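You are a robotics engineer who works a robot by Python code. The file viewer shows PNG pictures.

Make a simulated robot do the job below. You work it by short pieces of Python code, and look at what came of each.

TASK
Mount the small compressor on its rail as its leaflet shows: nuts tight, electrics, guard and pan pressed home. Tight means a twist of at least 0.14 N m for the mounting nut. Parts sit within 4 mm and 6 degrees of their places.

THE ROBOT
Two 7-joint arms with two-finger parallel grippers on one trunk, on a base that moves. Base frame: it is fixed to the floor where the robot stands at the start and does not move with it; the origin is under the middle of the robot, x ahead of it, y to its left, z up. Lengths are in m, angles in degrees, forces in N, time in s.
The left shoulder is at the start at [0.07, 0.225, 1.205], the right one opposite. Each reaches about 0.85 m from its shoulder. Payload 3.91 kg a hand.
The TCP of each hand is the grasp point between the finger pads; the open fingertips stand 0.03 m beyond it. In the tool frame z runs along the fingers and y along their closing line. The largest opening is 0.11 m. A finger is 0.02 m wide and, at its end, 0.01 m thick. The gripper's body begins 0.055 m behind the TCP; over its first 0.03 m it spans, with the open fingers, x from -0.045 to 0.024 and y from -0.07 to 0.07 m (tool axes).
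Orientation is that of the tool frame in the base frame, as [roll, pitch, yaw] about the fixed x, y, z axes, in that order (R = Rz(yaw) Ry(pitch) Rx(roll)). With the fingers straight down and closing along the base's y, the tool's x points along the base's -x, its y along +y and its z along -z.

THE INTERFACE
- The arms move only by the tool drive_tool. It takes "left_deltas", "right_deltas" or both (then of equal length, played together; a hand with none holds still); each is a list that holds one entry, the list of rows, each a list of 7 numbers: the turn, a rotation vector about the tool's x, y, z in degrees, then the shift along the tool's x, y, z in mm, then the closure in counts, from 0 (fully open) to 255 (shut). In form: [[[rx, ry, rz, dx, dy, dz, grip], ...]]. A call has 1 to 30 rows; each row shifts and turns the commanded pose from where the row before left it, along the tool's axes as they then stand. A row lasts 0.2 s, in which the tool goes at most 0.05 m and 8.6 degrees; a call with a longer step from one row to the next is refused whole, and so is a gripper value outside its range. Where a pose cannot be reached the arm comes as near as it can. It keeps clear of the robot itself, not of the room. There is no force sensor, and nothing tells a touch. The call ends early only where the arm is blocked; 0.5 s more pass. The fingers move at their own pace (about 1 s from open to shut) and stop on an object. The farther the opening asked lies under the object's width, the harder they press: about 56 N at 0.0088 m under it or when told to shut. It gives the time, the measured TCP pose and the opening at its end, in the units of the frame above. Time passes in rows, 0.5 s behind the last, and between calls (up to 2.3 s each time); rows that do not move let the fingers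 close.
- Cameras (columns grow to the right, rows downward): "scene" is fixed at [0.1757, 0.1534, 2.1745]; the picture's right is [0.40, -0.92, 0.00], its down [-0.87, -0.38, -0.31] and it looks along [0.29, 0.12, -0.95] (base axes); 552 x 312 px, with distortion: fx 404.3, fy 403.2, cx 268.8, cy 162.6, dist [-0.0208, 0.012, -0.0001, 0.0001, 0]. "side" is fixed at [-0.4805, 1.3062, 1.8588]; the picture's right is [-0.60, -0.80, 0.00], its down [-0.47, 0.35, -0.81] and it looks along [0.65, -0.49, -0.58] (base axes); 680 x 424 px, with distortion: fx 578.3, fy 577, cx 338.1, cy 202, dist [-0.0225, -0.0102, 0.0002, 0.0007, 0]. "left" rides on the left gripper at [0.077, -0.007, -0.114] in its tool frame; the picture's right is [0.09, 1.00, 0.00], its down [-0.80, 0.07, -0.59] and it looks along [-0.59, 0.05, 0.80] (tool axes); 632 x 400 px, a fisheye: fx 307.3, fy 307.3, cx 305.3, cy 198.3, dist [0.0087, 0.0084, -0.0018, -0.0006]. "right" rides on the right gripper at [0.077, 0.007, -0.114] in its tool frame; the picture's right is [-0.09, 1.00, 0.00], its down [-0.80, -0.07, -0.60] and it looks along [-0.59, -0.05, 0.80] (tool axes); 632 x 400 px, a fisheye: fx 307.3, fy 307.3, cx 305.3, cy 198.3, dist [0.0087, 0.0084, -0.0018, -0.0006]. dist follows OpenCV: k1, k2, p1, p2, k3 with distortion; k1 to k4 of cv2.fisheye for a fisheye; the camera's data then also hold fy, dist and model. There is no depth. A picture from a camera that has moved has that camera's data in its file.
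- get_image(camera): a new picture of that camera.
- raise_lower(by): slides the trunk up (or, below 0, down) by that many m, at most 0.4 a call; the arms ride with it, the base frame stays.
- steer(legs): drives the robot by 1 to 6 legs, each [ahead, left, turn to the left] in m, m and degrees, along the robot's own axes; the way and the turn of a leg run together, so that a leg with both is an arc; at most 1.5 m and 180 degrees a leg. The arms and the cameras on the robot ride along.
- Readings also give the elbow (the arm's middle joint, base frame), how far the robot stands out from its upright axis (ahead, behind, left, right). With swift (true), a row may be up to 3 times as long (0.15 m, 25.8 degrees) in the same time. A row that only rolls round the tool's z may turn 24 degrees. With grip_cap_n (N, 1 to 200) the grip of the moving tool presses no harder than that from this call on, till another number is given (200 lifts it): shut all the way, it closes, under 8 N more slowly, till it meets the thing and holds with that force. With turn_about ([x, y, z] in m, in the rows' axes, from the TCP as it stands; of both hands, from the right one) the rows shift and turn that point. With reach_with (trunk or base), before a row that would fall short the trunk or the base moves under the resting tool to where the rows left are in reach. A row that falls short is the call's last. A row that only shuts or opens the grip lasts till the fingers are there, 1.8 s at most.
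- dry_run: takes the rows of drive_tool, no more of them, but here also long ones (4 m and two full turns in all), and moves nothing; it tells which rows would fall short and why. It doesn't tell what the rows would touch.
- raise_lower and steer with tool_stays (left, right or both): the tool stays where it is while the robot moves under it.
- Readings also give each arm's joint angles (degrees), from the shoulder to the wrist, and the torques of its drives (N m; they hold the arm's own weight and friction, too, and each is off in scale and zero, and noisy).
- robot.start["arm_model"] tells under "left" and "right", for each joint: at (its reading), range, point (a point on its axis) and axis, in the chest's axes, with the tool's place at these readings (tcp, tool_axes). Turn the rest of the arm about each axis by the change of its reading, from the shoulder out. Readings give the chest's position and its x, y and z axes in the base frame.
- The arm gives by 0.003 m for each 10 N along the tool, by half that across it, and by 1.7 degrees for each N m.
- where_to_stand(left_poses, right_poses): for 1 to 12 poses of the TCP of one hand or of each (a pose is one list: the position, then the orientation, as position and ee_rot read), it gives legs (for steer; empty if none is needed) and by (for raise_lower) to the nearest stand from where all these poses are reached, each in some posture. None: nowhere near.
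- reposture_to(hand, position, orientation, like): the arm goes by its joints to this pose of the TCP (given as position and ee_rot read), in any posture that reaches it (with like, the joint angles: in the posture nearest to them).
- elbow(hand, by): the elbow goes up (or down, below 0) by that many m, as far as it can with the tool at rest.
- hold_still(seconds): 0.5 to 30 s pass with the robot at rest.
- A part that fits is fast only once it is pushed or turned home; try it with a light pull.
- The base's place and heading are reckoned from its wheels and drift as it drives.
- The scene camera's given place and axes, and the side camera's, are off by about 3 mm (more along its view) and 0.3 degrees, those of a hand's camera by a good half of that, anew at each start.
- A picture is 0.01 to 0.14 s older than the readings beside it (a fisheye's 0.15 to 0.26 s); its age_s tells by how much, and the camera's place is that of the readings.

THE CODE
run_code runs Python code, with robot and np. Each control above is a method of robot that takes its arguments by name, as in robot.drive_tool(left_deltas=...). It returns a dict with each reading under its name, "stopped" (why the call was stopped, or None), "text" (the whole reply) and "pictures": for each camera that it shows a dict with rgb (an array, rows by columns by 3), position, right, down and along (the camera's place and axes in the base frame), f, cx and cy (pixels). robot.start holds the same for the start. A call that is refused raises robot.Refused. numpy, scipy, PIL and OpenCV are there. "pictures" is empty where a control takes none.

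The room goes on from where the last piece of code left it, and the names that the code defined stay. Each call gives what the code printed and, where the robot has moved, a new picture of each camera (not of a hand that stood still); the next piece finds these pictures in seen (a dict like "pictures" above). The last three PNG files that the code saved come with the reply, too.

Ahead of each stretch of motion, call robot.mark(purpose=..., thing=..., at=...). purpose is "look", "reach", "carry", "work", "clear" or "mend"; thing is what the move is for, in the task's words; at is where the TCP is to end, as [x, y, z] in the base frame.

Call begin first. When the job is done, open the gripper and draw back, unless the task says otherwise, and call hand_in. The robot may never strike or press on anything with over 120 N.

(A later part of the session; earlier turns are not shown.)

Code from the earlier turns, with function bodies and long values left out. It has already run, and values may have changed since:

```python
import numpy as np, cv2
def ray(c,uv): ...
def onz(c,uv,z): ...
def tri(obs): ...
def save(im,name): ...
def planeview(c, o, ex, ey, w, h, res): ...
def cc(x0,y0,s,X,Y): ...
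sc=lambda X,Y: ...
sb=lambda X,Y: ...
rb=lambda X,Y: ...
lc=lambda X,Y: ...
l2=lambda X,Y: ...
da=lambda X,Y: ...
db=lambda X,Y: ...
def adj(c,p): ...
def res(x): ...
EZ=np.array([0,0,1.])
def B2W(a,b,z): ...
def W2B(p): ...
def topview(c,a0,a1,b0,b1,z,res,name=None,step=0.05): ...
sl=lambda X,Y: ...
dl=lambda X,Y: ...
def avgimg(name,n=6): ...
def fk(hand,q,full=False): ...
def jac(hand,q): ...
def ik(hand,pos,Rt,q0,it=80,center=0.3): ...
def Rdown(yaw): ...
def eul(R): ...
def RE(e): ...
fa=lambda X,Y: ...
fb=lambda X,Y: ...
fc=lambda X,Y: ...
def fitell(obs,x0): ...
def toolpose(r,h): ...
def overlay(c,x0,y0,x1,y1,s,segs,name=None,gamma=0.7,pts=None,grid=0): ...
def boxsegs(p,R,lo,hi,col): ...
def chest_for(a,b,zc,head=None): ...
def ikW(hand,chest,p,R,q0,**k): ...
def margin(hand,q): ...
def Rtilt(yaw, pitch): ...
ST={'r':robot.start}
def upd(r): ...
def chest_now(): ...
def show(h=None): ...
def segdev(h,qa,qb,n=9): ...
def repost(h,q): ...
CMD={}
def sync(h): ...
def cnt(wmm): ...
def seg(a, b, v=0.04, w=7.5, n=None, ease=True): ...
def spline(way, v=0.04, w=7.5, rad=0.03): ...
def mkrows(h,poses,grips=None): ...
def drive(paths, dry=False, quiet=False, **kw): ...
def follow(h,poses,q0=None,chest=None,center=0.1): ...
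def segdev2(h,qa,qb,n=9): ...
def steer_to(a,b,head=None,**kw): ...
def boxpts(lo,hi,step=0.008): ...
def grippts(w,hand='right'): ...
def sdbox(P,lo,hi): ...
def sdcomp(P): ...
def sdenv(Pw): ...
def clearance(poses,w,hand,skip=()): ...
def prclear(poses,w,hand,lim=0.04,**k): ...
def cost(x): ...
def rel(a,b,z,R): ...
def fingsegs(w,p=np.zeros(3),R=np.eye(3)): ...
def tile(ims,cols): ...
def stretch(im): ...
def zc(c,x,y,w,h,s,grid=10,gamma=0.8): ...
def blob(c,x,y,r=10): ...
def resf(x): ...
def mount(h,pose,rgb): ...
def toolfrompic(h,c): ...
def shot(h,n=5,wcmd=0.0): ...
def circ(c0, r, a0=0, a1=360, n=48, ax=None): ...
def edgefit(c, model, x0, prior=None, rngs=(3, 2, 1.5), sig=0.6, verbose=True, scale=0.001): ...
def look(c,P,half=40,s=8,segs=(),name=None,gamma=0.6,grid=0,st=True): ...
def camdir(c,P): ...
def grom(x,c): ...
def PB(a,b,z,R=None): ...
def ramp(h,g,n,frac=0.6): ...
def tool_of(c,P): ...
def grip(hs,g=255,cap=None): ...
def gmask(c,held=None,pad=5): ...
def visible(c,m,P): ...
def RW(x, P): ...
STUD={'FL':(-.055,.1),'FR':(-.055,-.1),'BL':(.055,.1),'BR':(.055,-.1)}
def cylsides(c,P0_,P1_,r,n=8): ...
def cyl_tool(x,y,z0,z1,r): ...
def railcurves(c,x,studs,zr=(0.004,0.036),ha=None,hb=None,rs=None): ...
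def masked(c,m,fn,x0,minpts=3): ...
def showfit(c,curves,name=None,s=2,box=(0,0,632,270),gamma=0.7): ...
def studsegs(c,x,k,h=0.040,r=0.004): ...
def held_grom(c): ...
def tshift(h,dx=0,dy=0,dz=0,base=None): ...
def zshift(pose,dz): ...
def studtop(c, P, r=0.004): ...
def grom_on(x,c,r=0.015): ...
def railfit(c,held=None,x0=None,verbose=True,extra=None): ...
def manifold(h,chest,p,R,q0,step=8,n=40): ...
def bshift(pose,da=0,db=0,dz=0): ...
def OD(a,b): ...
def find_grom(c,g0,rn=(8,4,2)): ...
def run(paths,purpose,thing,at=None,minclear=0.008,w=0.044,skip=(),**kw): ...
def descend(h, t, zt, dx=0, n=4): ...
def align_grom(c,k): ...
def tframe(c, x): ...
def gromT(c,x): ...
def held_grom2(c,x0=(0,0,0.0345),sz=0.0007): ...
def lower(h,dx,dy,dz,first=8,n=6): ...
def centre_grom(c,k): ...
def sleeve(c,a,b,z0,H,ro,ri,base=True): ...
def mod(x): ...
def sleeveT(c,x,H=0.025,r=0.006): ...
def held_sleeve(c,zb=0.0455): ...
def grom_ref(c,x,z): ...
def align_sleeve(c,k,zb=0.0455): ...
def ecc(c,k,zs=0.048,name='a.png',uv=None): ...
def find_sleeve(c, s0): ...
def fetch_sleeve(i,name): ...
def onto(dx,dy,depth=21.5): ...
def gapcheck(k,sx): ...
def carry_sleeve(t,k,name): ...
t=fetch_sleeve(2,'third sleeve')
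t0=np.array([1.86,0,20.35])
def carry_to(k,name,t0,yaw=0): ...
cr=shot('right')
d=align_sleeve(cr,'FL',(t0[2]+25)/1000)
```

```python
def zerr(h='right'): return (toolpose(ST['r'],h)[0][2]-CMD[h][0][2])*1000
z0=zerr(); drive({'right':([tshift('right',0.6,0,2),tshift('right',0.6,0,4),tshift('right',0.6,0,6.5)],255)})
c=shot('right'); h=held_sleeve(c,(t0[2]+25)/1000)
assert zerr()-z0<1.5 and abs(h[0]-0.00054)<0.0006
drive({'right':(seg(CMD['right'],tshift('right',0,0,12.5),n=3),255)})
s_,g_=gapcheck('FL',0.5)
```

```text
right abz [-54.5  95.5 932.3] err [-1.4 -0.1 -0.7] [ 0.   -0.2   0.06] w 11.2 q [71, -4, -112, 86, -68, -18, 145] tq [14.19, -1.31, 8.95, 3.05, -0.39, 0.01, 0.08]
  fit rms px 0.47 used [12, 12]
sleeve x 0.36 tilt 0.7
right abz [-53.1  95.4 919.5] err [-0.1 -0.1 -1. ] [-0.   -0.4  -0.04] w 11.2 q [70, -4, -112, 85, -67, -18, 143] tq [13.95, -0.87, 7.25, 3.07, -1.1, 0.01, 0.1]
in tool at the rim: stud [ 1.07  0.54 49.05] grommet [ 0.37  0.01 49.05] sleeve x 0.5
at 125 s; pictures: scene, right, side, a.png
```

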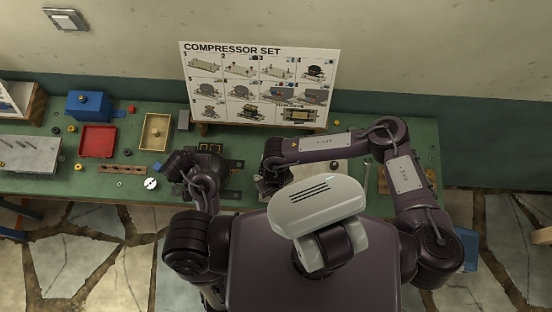

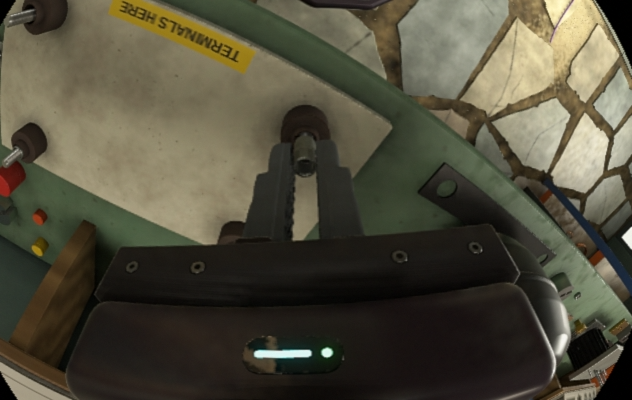

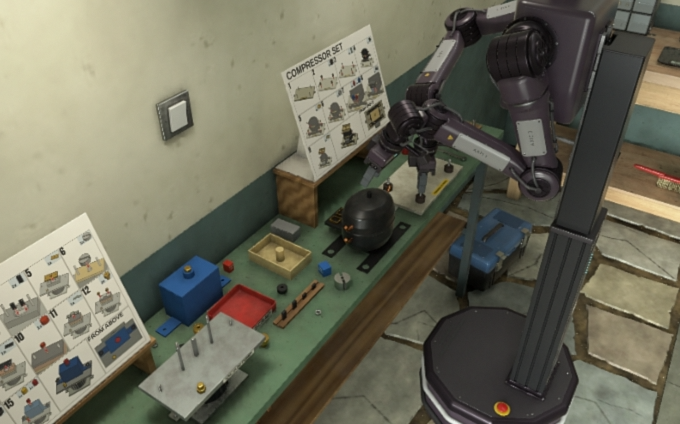

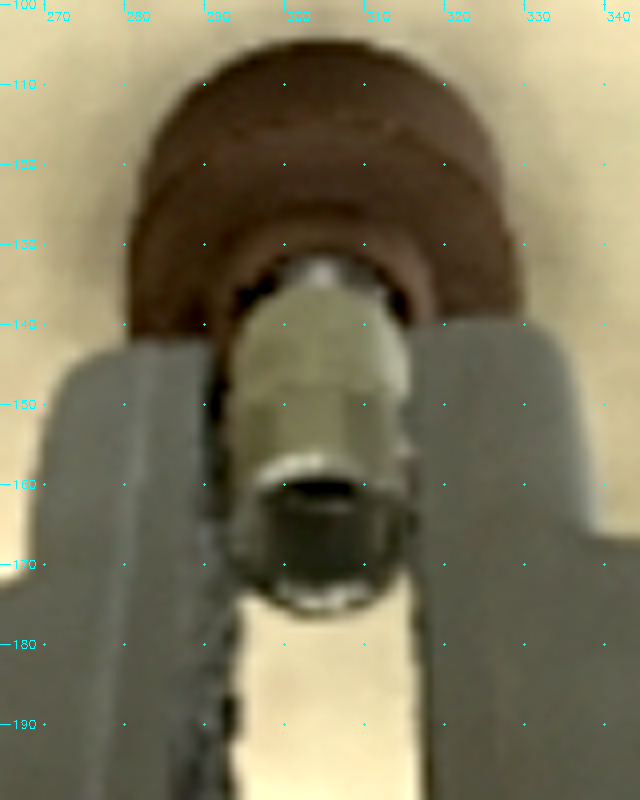

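```python
drive({'right':(seg(CMD['right'],tshift('right',0,0,9),n=3),255)})
c1=shot('right')
grip(['right'],cnt(24))
cr=shot('right'); save(tile([zc(c1,260,100,90,110,7),zc(cr,260,100,90,110,7)],2),'a.png')
```

```text
right abz [-53.6  95.7 910.2] err [-0.6  0.2 -1.3] [ 0.   -0.4   0.06] w 11.2 q [69, -4, -113, 83, -66, -19, 142] tq [13.87, -2.24, 8.25, 3.31, -0.67, 0.2, 0.1]
right abz [-53.9  94.5 910.2] err [-0.9 -1.1 -1.3] [-0.4   0.1   0.06] w 24.0 q [69, -4, -113, 83, -66, -18, 142] tq [15.66, -2.86, 10.47, 2.81, -0.07, 0.06, 0.09]
at 127 s; pictures: scene, right, side, a.png
```

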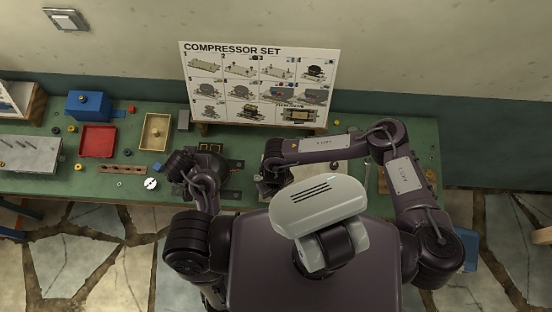

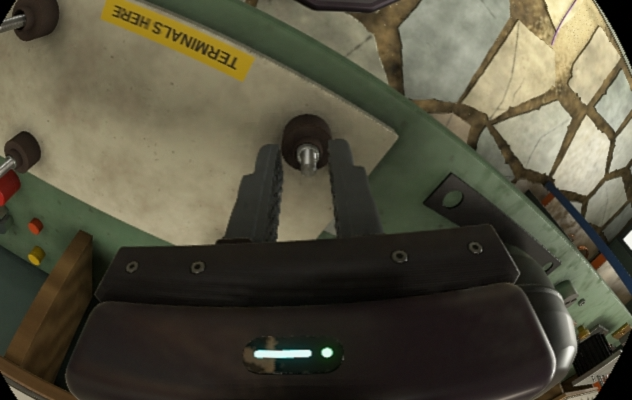

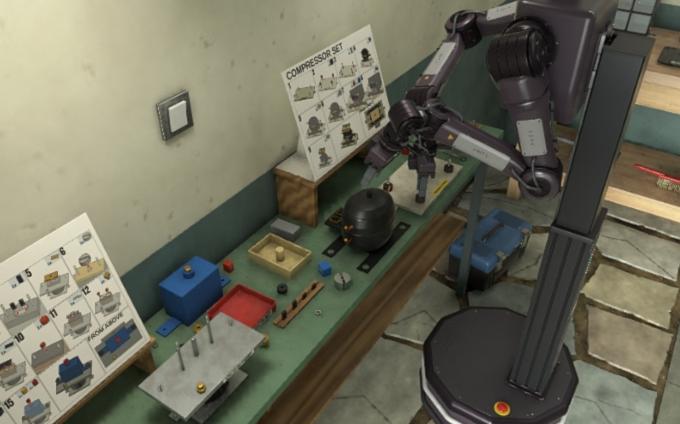

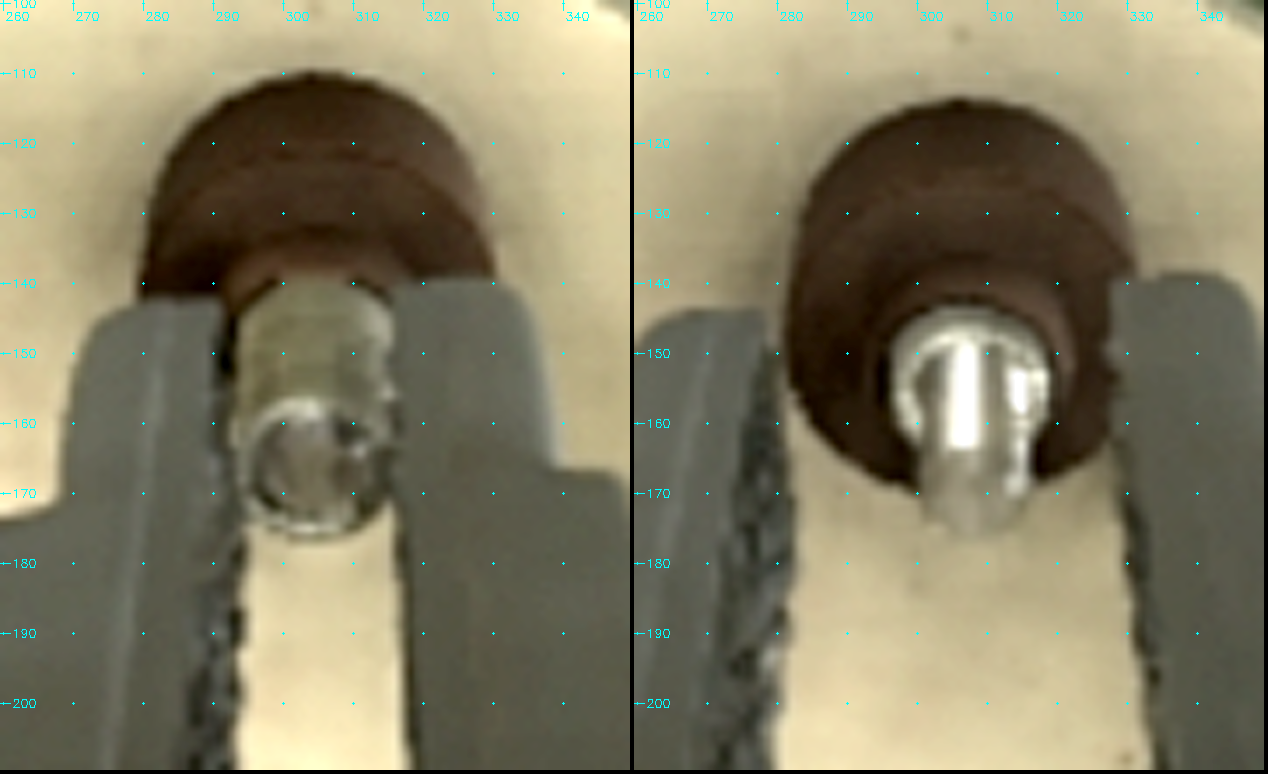

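```python
t=fetch_sleeve(3,'fourth sleeve')
assert np.abs(t[:2]).max()<5
run({'right':(descend('right',t,20.5,n=3),None)},'reach','fourth sleeve',w=0.026)
c0=shot('right'); t0=find_sleeve(c0,W2B(c0['tool'][0])[:2])
grip(['right'],255,12)
carry_to('FR','fourth sleeve',t0*[0.5,0,1],15)
cr=shot('right'); d=align_sleeve(cr,'FR',(t0[2]+25)/1000); print(d)
```

```text
clear right {}
dry: every row is in reach
right abz [  -7.2 -435.5  912.1] err [ 0.4 -0.4 -1.9] [-0.1   0.   -0.14] w 24.0 q [80, 74, -123, 92, -47, -4, 106] tq [11.1, 1.77, 9.05, 1.1, -0.13, 0.0, 0.08]
  fit rms px 0.31 used [22, 22]
sleeve [  -6.53 -432.69] in tool [ 0.08  2.55 41.3 ]
clear right {'bench': (23, 'tip', 3)}
dry: every row is in reach
right abz [  -7.7 -433.   891.7] err [-0.  -0.5 -1.5] [-0.1   0.   -0.14] w 24.0 q [76, 72, -123, 89, -44, -4, 107] tq [10.63, 2.97, 8.42, 0.44, 0.02, -0.02, 0.05]
  fit rms px 0.32 used [23, 17]
sleeve [  -7.35 -434.37] in tool [-0.46 -1.07 20.96]
right abz [  -8.1 -433.4  891.3] err [-0.4 -0.9 -1.9] [-0.3   0.3  -0.14] w 11.3 q [76, 72, -123, 89, -44, -3, 107] tq [11.2, 2.65, 8.72, 1.06, 0.02, 0.15, 0.15]
clear right {}
dry: every row is in reach
right abz [ -55.4 -103.1  949.3] err [-0.2  0.9  0.3] [-0.3   0.1   0.26] w 11.2 q [75, 36, -114, 115, -64, -24, 151] tq [14.32, 0.77, 9.27, 4.34, 0.07, 0.0, 0.06]
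  fit rms px 0.19 used [5, 60, 9, 16]
rail [ -0.91  -3.39  -6.89 850.68]
  fit rms px 0.24 used [20, 8, 8]
stud [ -56.2  -103.01  892.48] grommet [ -57.61 -102.13]
  fit rms px 0.42 used [8, 6]
sleeve x 0.7 tilt 2.6
stud top in tool [ 0.34  0.08 56.84] grommet in tool [ 1.48  1.28 56.85]
[-0.35456117  0.07724449 10.87800562]
at 138 s; pictures: scene, right, side, b.png, a.png
```

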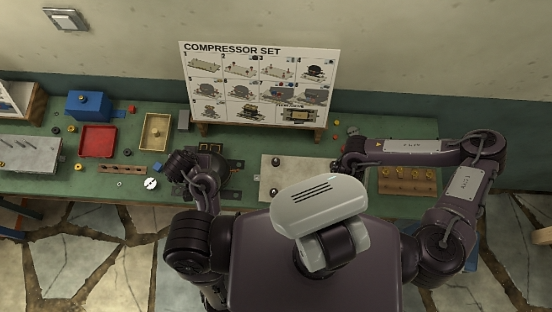

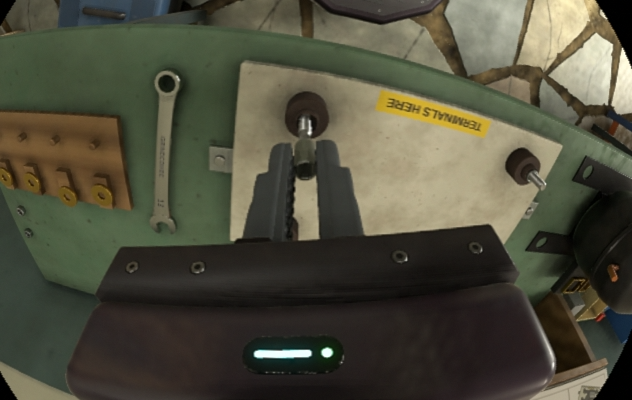

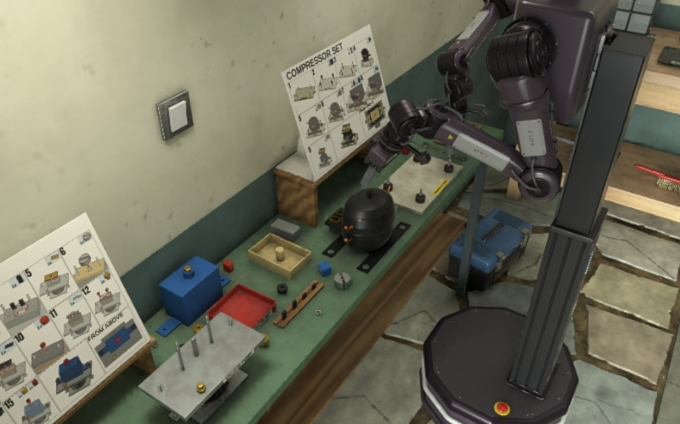

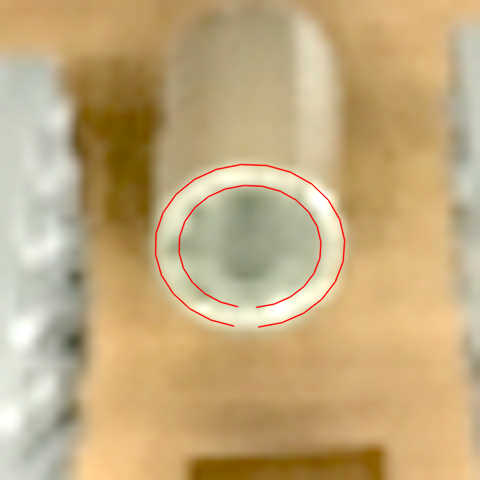

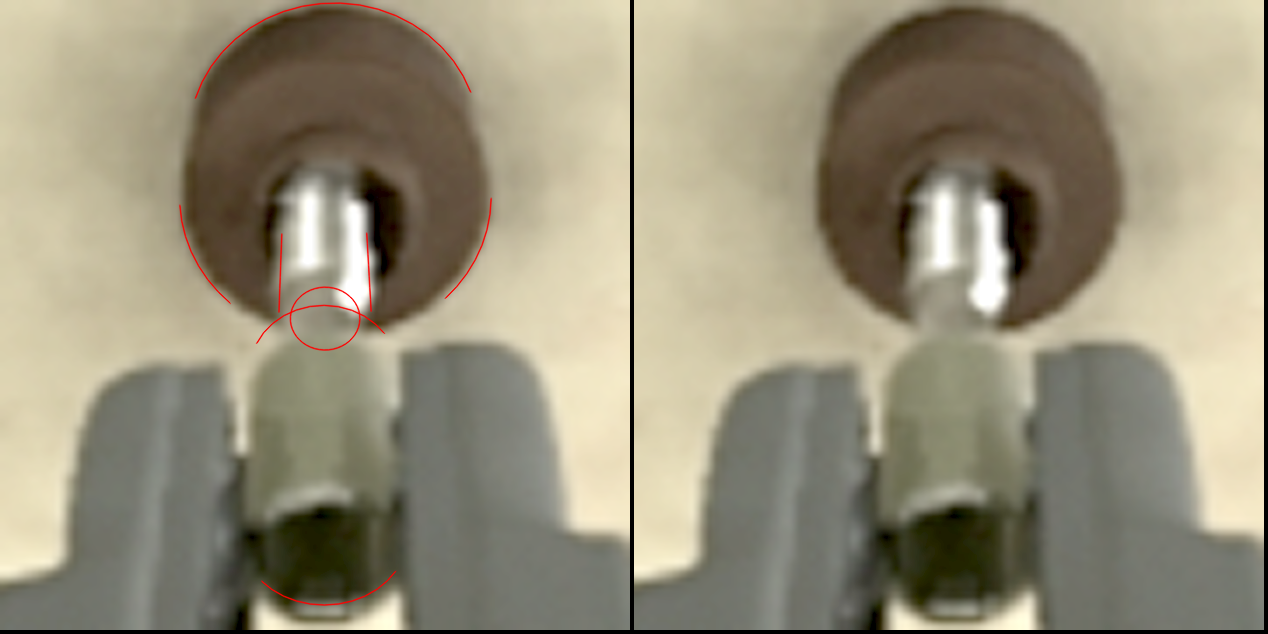

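```python
def held_sleeve(c,zb=0.0455,x0=None):
    x0=HS0[0] if x0 is None else x0
    x=edgefit(c,lambda x:sleeveT(c,[x[0],0,zb,0,x[1]]),[x0,0],prior=lambda x:[x[1]/0.03],rngs=(2,1.5),scale=[1e-3,0.05],sig=0.4); print('sleeve x',round(x[0]*1000,2),'tilt',round(np.degrees(x[1]),1)); return np.array([x[0],0,zb,0,x[1]])
HS0=[-0.0017]
h=held_sleeve(cr,0.046); look(cr,cr['tool'][0]-EZ*0.035,35,9,sleeveT(cr,h),'b.png')
dx=0.45-h[0]*1000; print(dx)
drive({'right':([tshift('right',dx,0.3,3.5),tshift('right',dx,0.3,6),tshift('right',dx,0.3,8.3)],255)})
cr=shot('right'); d=align_sleeve(cr,'FR',0.046); print(d)
```

```text
fit rms px 0.36 used [10, 12]
sleeve x -1.66 tilt 1.2
2.112701155816105
right abz [ -58.8 -104.   940.8] err [-1.5  0.2  0.1] [-0.3   0.1   0.26] w 11.2 q [74, 36, -114, 114, -63, -25, 150] tq [14.05, 0.56, 8.95, 4.01, -0.05, 0.06, 0.12]
  fit rms px 0.18 used [5, 60, 7, 16]
rail [ -0.67  -3.98  -6.46 851.06]
  fit rms px 0.2 used [20, 8, 7]
stud [ -55.92 -103.63  892.86] grommet [ -57.3  -102.43]
  fit rms px 0.49 used [11, 12]
sleeve x -1.8 tilt 0.7
stud top in tool [-2.43  0.02 47.81] grommet in tool [-1.4   1.53 47.82]
[-0.62973532  0.02292138  1.81142111]
at 139 s; pictures: scene, right, side, b.png, a.png
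```

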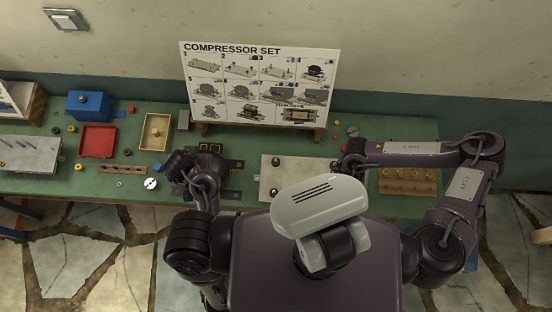

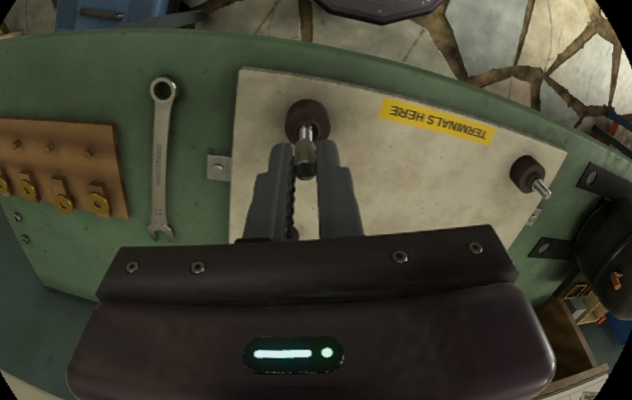

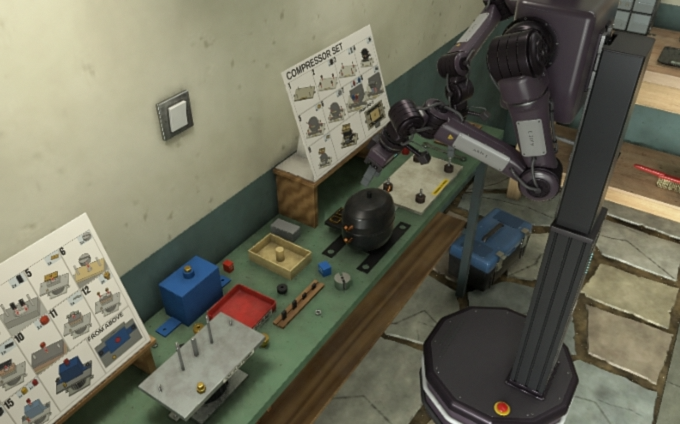

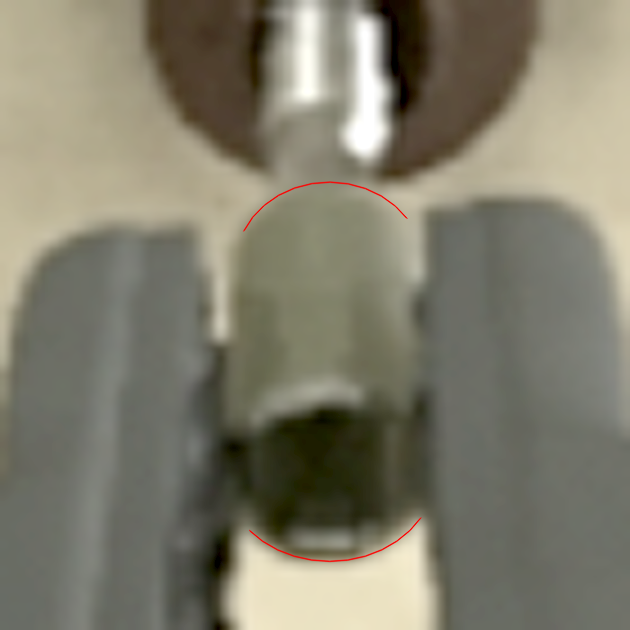

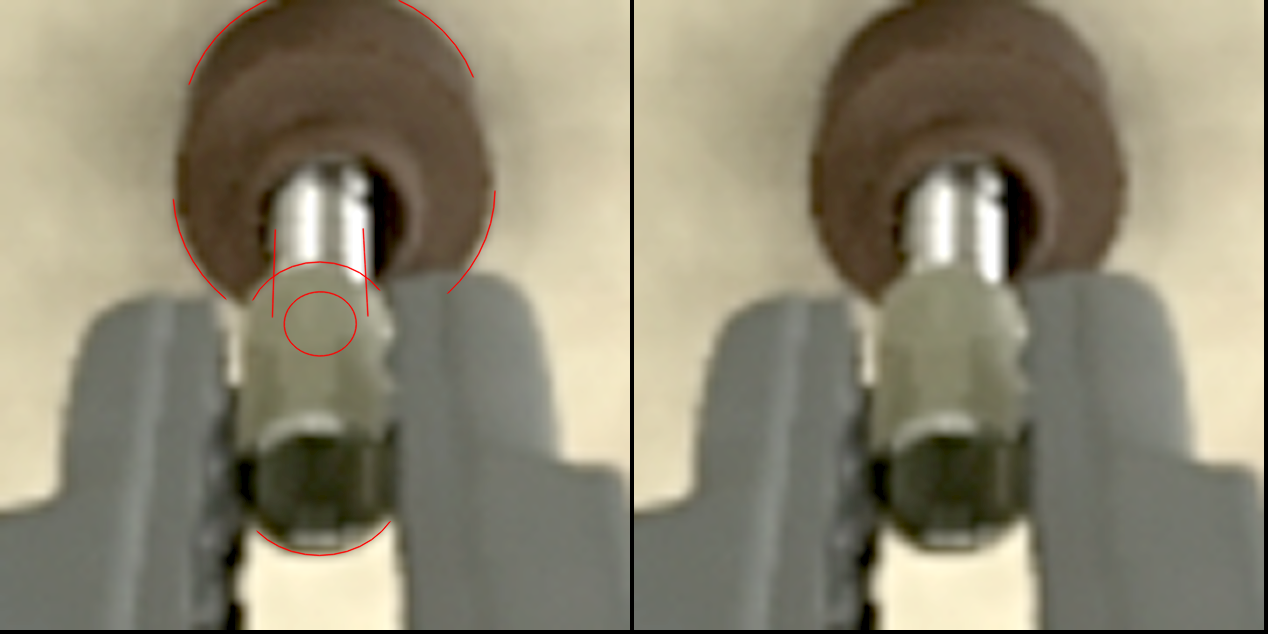

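```python
z0=zerr(); drive({'right':([tshift('right',-0.4,0.2,1.5),tshift('right',-0.4,0.2,3.5),tshift('right',-0.4,0.2,6)],255)})
c=shot('right'); h=held_sleeve(c,0.046)
assert zerr()-z0<1.5 and abs(h[0]+0.0018)<0.0007
drive({'right':(seg(CMD['right'],tshift('right',0.4,0.5,13.5),n=3),255)})
s_,g_=gapcheck('FR',-1.8)
```

```text
right abz [ -56.6 -104.8  933.7] err [ 0.4 -0.9 -1. ] [-0.4  -0.1   0.26] w 11.2 q [73, 36, -115, 113, -62, -25, 149] tq [12.56, 0.32, 7.34, 4.45, -0.25, 0.15, 0.07]
  fit rms px 0.44 used [10, 12]
sleeve x -1.8 tilt 0.8
right abz [ -56.8 -104.8  920.9] err [ 0.7 -1.3 -0.3] [-0.4  -0.1   0.26] w 11.2 q [72, 35, -115, 111, -60, -26, 147] tq [12.05, 0.11, 6.78, 4.74, -0.29, 0.48, 0.08]
in tool at the rim: stud [-1.62 -0.01 49.78] grommet [-0.56  1.28 49.79] sleeve x -1.8
at 141 s; pictures: scene, right, side, a.png
```

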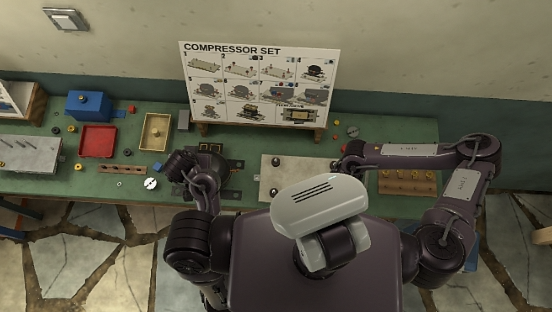

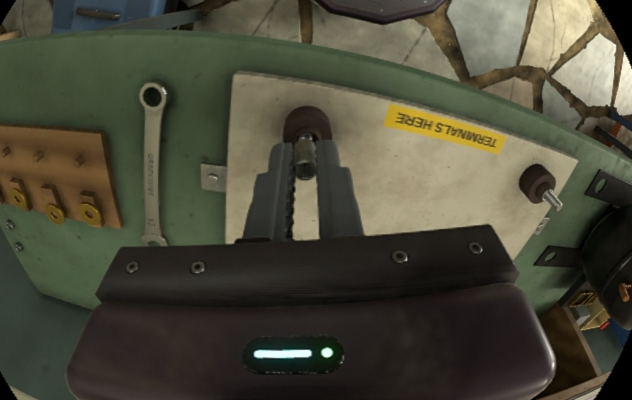

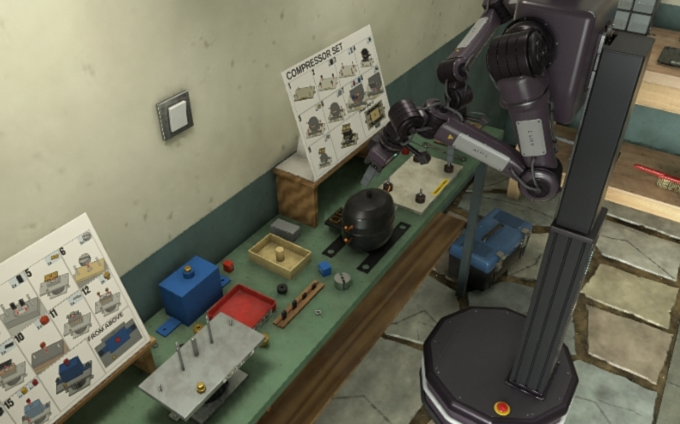

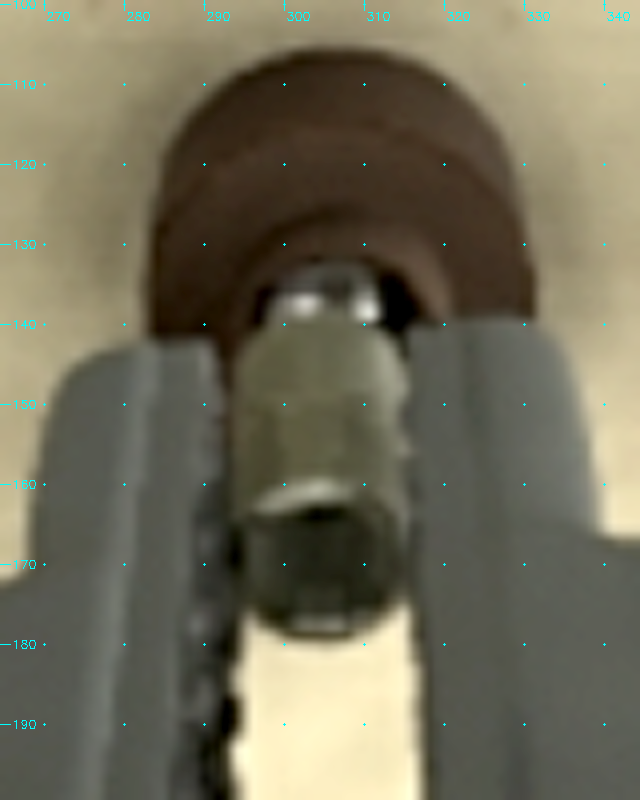

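```python
a=tshift('right',0,0,3); b=tshift('right',-0.6,0,35)
robot.mark(purpose='work',thing='rubber grommet under the fourth sleeve',at=b[0].tolist())
drive({'right':([a,a]+seg(a,b,n=4),[255,cnt(38)]+[cnt(38)]*4)})
cr=shot('right'); s_,g_,t_=ecc(cr,'FR',zs=0.047); save(zc(cr,260,110,90,110,8),'b.png')
```

```text
right abz [ -57.9 -104.7  885.3] err [-1.  -1.4 -0.9] [-0.4  -0.    0.26] w 37.9 q [68, 33, -117, 105, -56, -27, 142] tq [14.26, 0.84, 7.84, 4.51, 0.06, -0.02, 0.09]
in tool: stud [-2.69 -0.52 37.42] grommet [-1.68  0.7  37.43] sleeve [-2.79 -0.5  37.42]
at 143 s; pictures: scene, right, side, a.png, b.png
```

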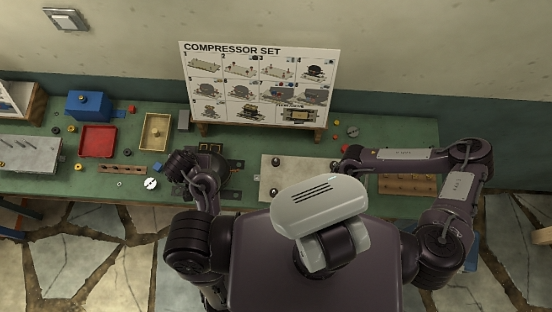

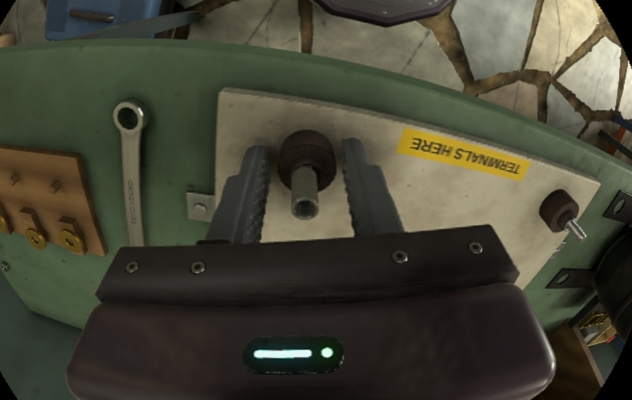

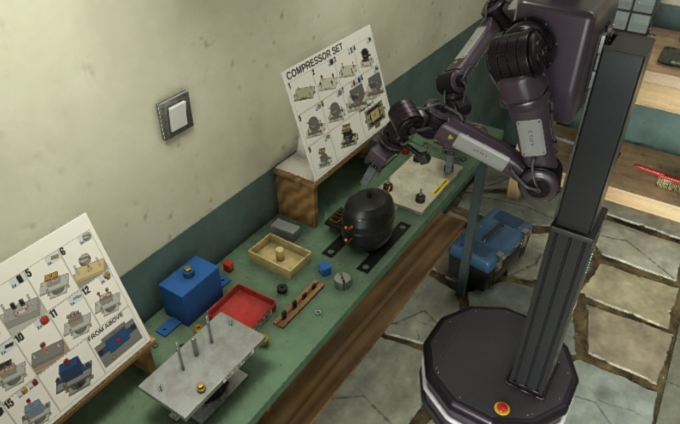

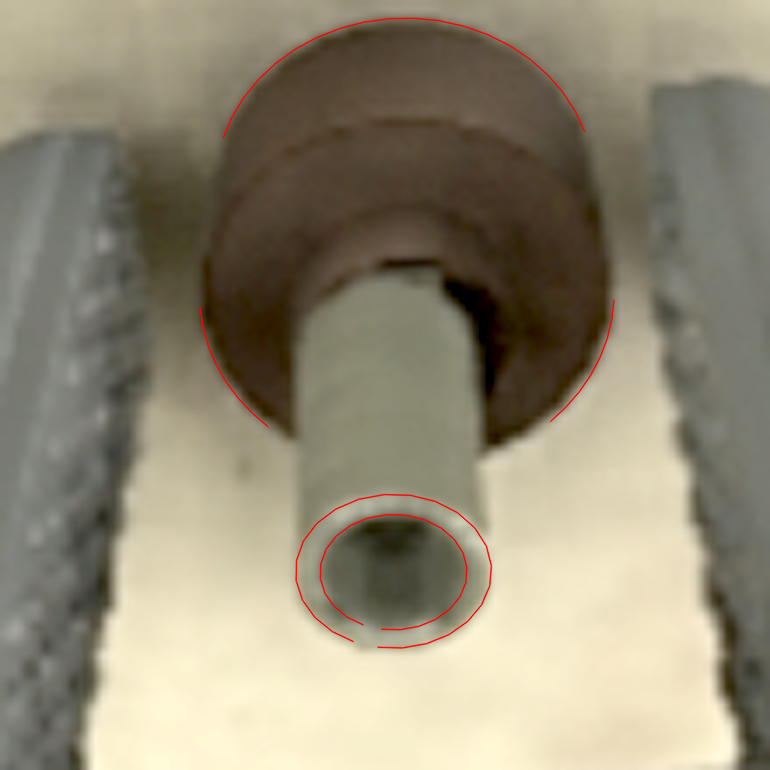

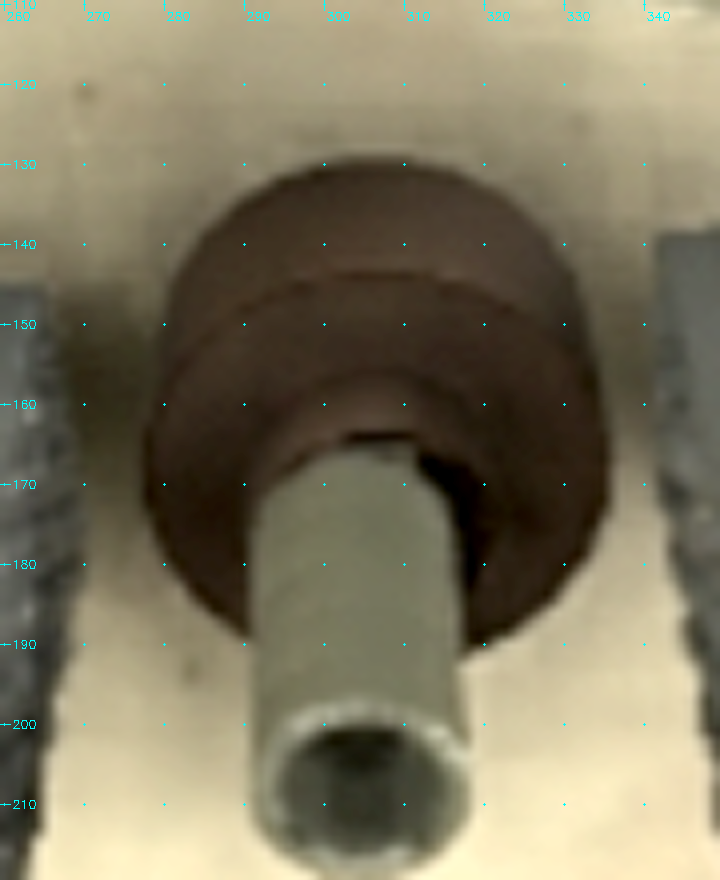

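```python
grip(['right'],255,12)
drive({'right':([tshift('right',-0.7,-0.2,0),tshift('right',-1.4,-0.4,0)],255)})
cr=shot('right'); save(zc(cr,260,110,90,120,8),'b.png')
```

```text
right abz [ -58.1 -104.1  885.6] err [-1.2 -0.8 -0.6] [-0.4   0.1   0.26] w 28.2 q [68, 33, -116, 105, -56, -27, 142] tq [12.79, -0.02, 7.46, 4.0, -0.13, 0.08, 0.1]
right abz [ -57.3 -104.1  884.5] err [-1.9 -0.7 -1.7] [-0.4   0.2   0.16] w 28.2 q [68, 33, -116, 104, -56, -27, 142] tq [14.92, 0.43, 9.05, 2.65, 0.17, -0.16, 0.06]
at 145 s; pictures: scene, right, side, b.png
```

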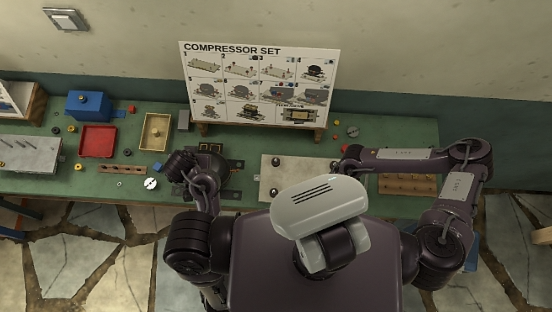

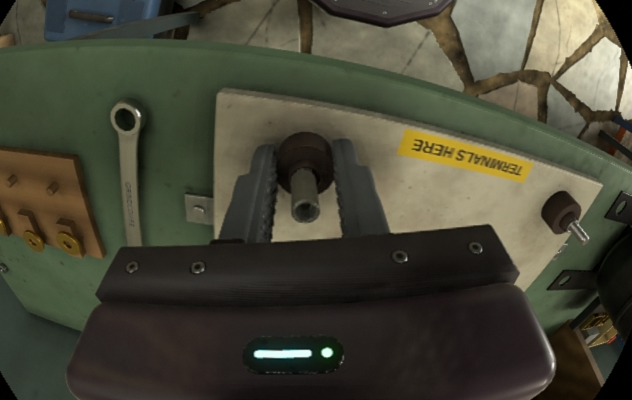

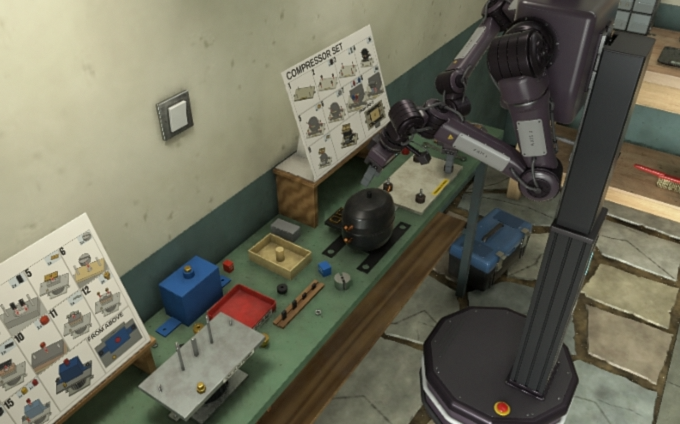

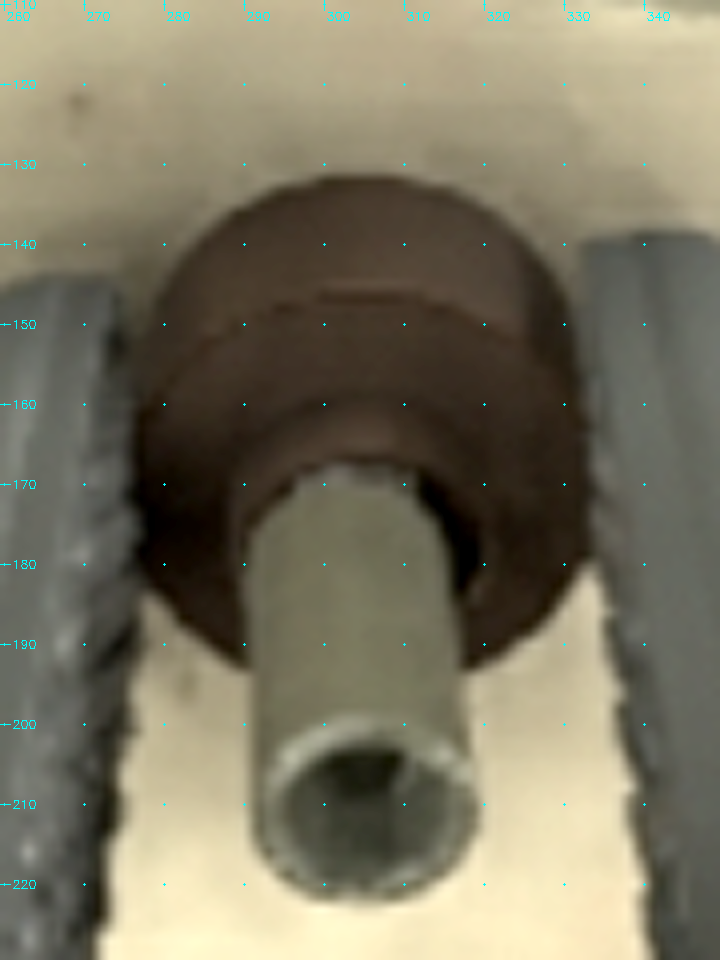

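```python
drive({'right':([tshift('right',-0.45,-0.35,0),tshift('right',-0.9,-0.7,0)],255)})
cr=shot('right'); save(zc(cr,260,110,90,120,8),'b.png')
```

```text
right abz [ -55.5 -104.9  885.5] err [-1.1 -1.  -0.7] [-0.4   0.2   0.16] w 28.2 q [68, 33, -116, 104, -56, -27, 142] tq [14.43, 1.07, 8.13, 3.53, -0.01, -0.09, 0.06]
at 146 s; pictures: scene, side, b.png
```

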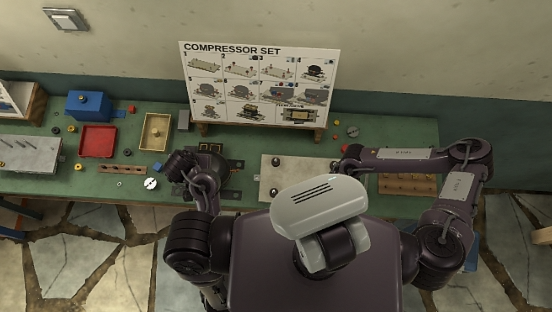

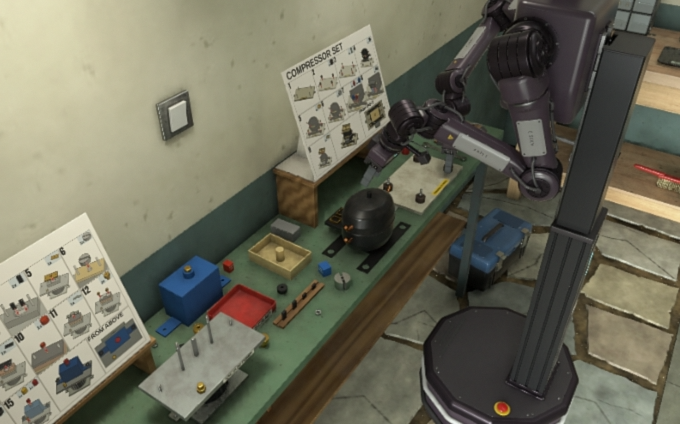

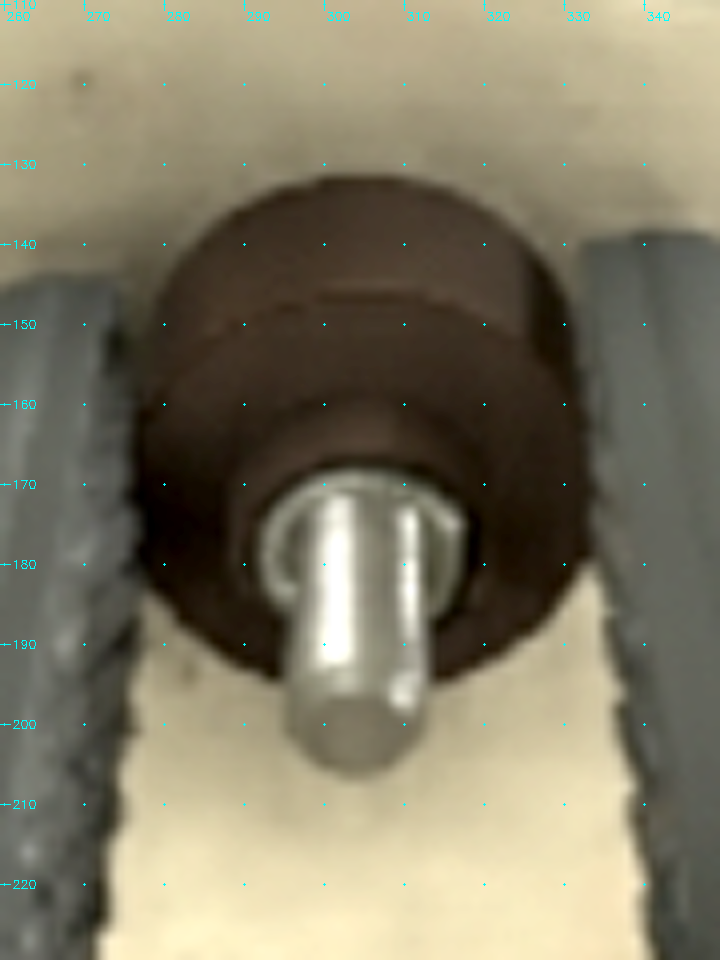

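```python
robot.mark(purpose='clear',thing='fourth sleeve',at=zshift(CMD['right'],55)[0].tolist())
grip(['right'],cnt(38))
p0=CMD['right']
pr=spline([p0,zshift(p0,55),PB(-0.005,-0.26,0.955)],v=0.035,rad=0.02)
run({'right':(pr,None)},'clear','fourth sleeve')
cl=shot('left'); cr=shot('right')
u=onz(cl,(308,84),0.997); print('pin top',W2B(u).round(4)); save(zc(cl,270,55,80,70,10),'a.png')
for a_st in(-0.56,-0.59):
    ch=chest_for(a_st,0.02,1.44); print(a_st)
    for nm,pp,yaw in[('grasp',(-0.009,0.324,1.014),175),('lift',(-0.009,0.324,1.08),175),('mid',(-0.02,0.16,1.08),90),('over',(0,-0.004,1.078),-5),('down',(0,-0.004,1.043),-5)]:
        M=manifold('left',ch,B2W(*pp),Rdown(yaw),[20,10,0,80,0,-100,yaw*0.9],step=14); print(nm); print(M[::3].round(0))
```

```text
right abz [ -55.4 -104.5  885.3] err [-0.9 -0.6 -0.9] [ 0.2  -0.2   0.36] w 38.5 q [68, 33, -116, 104, -56, -28, 143] tq [13.8, 0.1, 8.19, 4.26, 0.04, 0.02, 0.11]
clear right {}
dry: every row is in reach
right abz [  -5.5 -261.8  953.7] err [-0.5 -1.8 -1.3] [-0.1  -0.    0.06] w 38.5 q [79, 62, -114, 110, -59, -16, 135] tq [13.3, 1.92, 9.56, 2.79, -0.13, -0.01, 0.08]
pin top [-0.0163  0.325   0.997 ]
-0.56
grasp
[[  22.    3.   10.   76.   -3.  -99.  168. -363.  264. 1171.]
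 [  23.    5.    1.   74.   29.  -99.  143. -356.  271. 1174.]
 [  31.    6.   -8.   63.   70. -100.  108. -324.  273. 1194.]]
lift
[[  25.    2.   12.   84.   -9. -108.  172. -350.  259. 1177.]
 [  25.    8.    0.   83.   23. -109.  150. -351.  285. 1179.]]
mid
[[  26.  -14.   10.   82.  -49. -113.  133. -349.  174. 1186.]
 [  22.   -7.   -3.   86.  -17. -109.  111. -362.  205. 1173.]
 [  24.    1.  -19.   85.   27. -110.   82. -351.  242. 1176.]
 [  31.    6.  -32.   80.   58. -115.   61. -324.  266. 1193.]]
over
[[  48.  -18.   -3.   42.  -79. -100.   90. -268.  148. 1265.]
 [  39.  -19.   -7.   56.  -52. -103.   64. -300.  145. 1233.]
 [  34.  -17.  -16.   64.  -22. -102.   39. -316.  151. 1216.]
 [  35.  -15.  -27.   64.   21. -102.    5. -314.  156. 1215.]
 [  40.  -17.  -34.   56.   52. -103.  -21. -299.  147. 1233.]
 [  47.  -22.  -32.   42.   79. -100.  -47. -283.  120. 1265.]]
down
[[  39.  -21.  -28.   49.   57.  -94.  -28. -305.  129. 1236.]
 [  34.  -16.  -27.   59.   27.  -97.   -1. -318.  150. 1215.]
 [  33.  -15.  -19.   60.  -15.  -97.   34. -319.  158. 1211.]
 [  38.  -16.  -13.   54.  -46.  -96.   60. -300.  159. 1226.]
 [  47.  -14.  -15.   40.  -72.  -88.   86. -266.  167. 1259.]
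 [  58.  -10.  -36.   31.  -82.  -65.  104. -235.  179. 1301.]
 [  67.   -8.  -63.   30.  -83.  -37.  115. -219.  182. 1334.]
 [  75.   -8.  -91.   34.  -79.   -9.  127. -208.  182. 1366.]
 [  85.   -9. -117.   43.  -68.   15.  141. -202.  178. 1404.]
 [  94.  -13. -139.   53.  -48.   32.  161. -203.  164. 1447.]]
-0.59
grasp
[[  48.   -6.   18.   43.   84.  -73.   83. -289.  220. 1253.]
 [  39.    1.   -0.   52.   70.  -91.  105. -319.  250. 1220.]
 [  30.    4.    1.   65.   31.  -96.  141. -356.  266. 1192.]
 [  28.    4.    8.   68.   -1.  -96.  167. -365.  268. 1186.]]
lift
[[  30.    4.   10.   75.   -6. -106.  171. -356.  266. 1192.]
 [  31.    8.   -1.   74.   26. -106.  147. -353.  282. 1196.]
 [  38.   12.  -16.   63.   67. -111.  116. -327.  301. 1221.]]
mid
[[  36.  -15.   18.   67.  -69. -114.  150. -336.  174. 1216.]
 [  30.  -10.    6.   75.  -38. -108.  127. -358.  194. 1195.]
 [  28.   -5.   -6.   78.   -6. -107.  104. -366.  214. 1186.]
 [  31.   -0.  -21.   75.   37. -108.   73. -351.  236. 1194.]
 [  38.    3.  -33.   67.   68. -114.   50. -325.  248. 1215.]]
over
[[  47.  -23.  -24.   41.   56.  -95.  -28. -309.  120. 1269.]
 [  42.  -18.  -24.   52.   27.  -98.   -2. -321.  142. 1242.]
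 [  41.  -17.  -15.   54.  -16.  -98.   33. -322.  151. 1238.]
 [  46.  -17.   -9.   46.  -46.  -97.   59. -303.  153. 1256.]
 [  57.  -15.  -13.   31.  -69.  -87.   84. -271.  163. 1298.]
 [  68.  -13.  -35.   18.  -78.  -62.   98. -249.  163. 1349.]
 [  76.  -17.  -62.    9.  -80.  -33.  104. -247.  138. 1383.]
 [  79.  -21.  -72.    2.  -80.  -22.  105. -255.  117. 1393.]]
down
[[  43.  -22.  -21.   42.   41.  -90.  -16. -320.  125. 1254.]
 [  40.  -18.  -21.   50.   11.  -93.   11. -327.  146. 1235.]
 [  43.  -16.  -15.   46.  -30.  -92.   47. -312.  158. 1244.]
 [  52.  -14.  -17.   33.  -57.  -84.   72. -282.  167. 1278.]
 [  65.  -14.  -35.   17.  -69.  -62.   89. -255.  162. 1332.]]
at 149 s; pictures: scene, right, side, a.png
```

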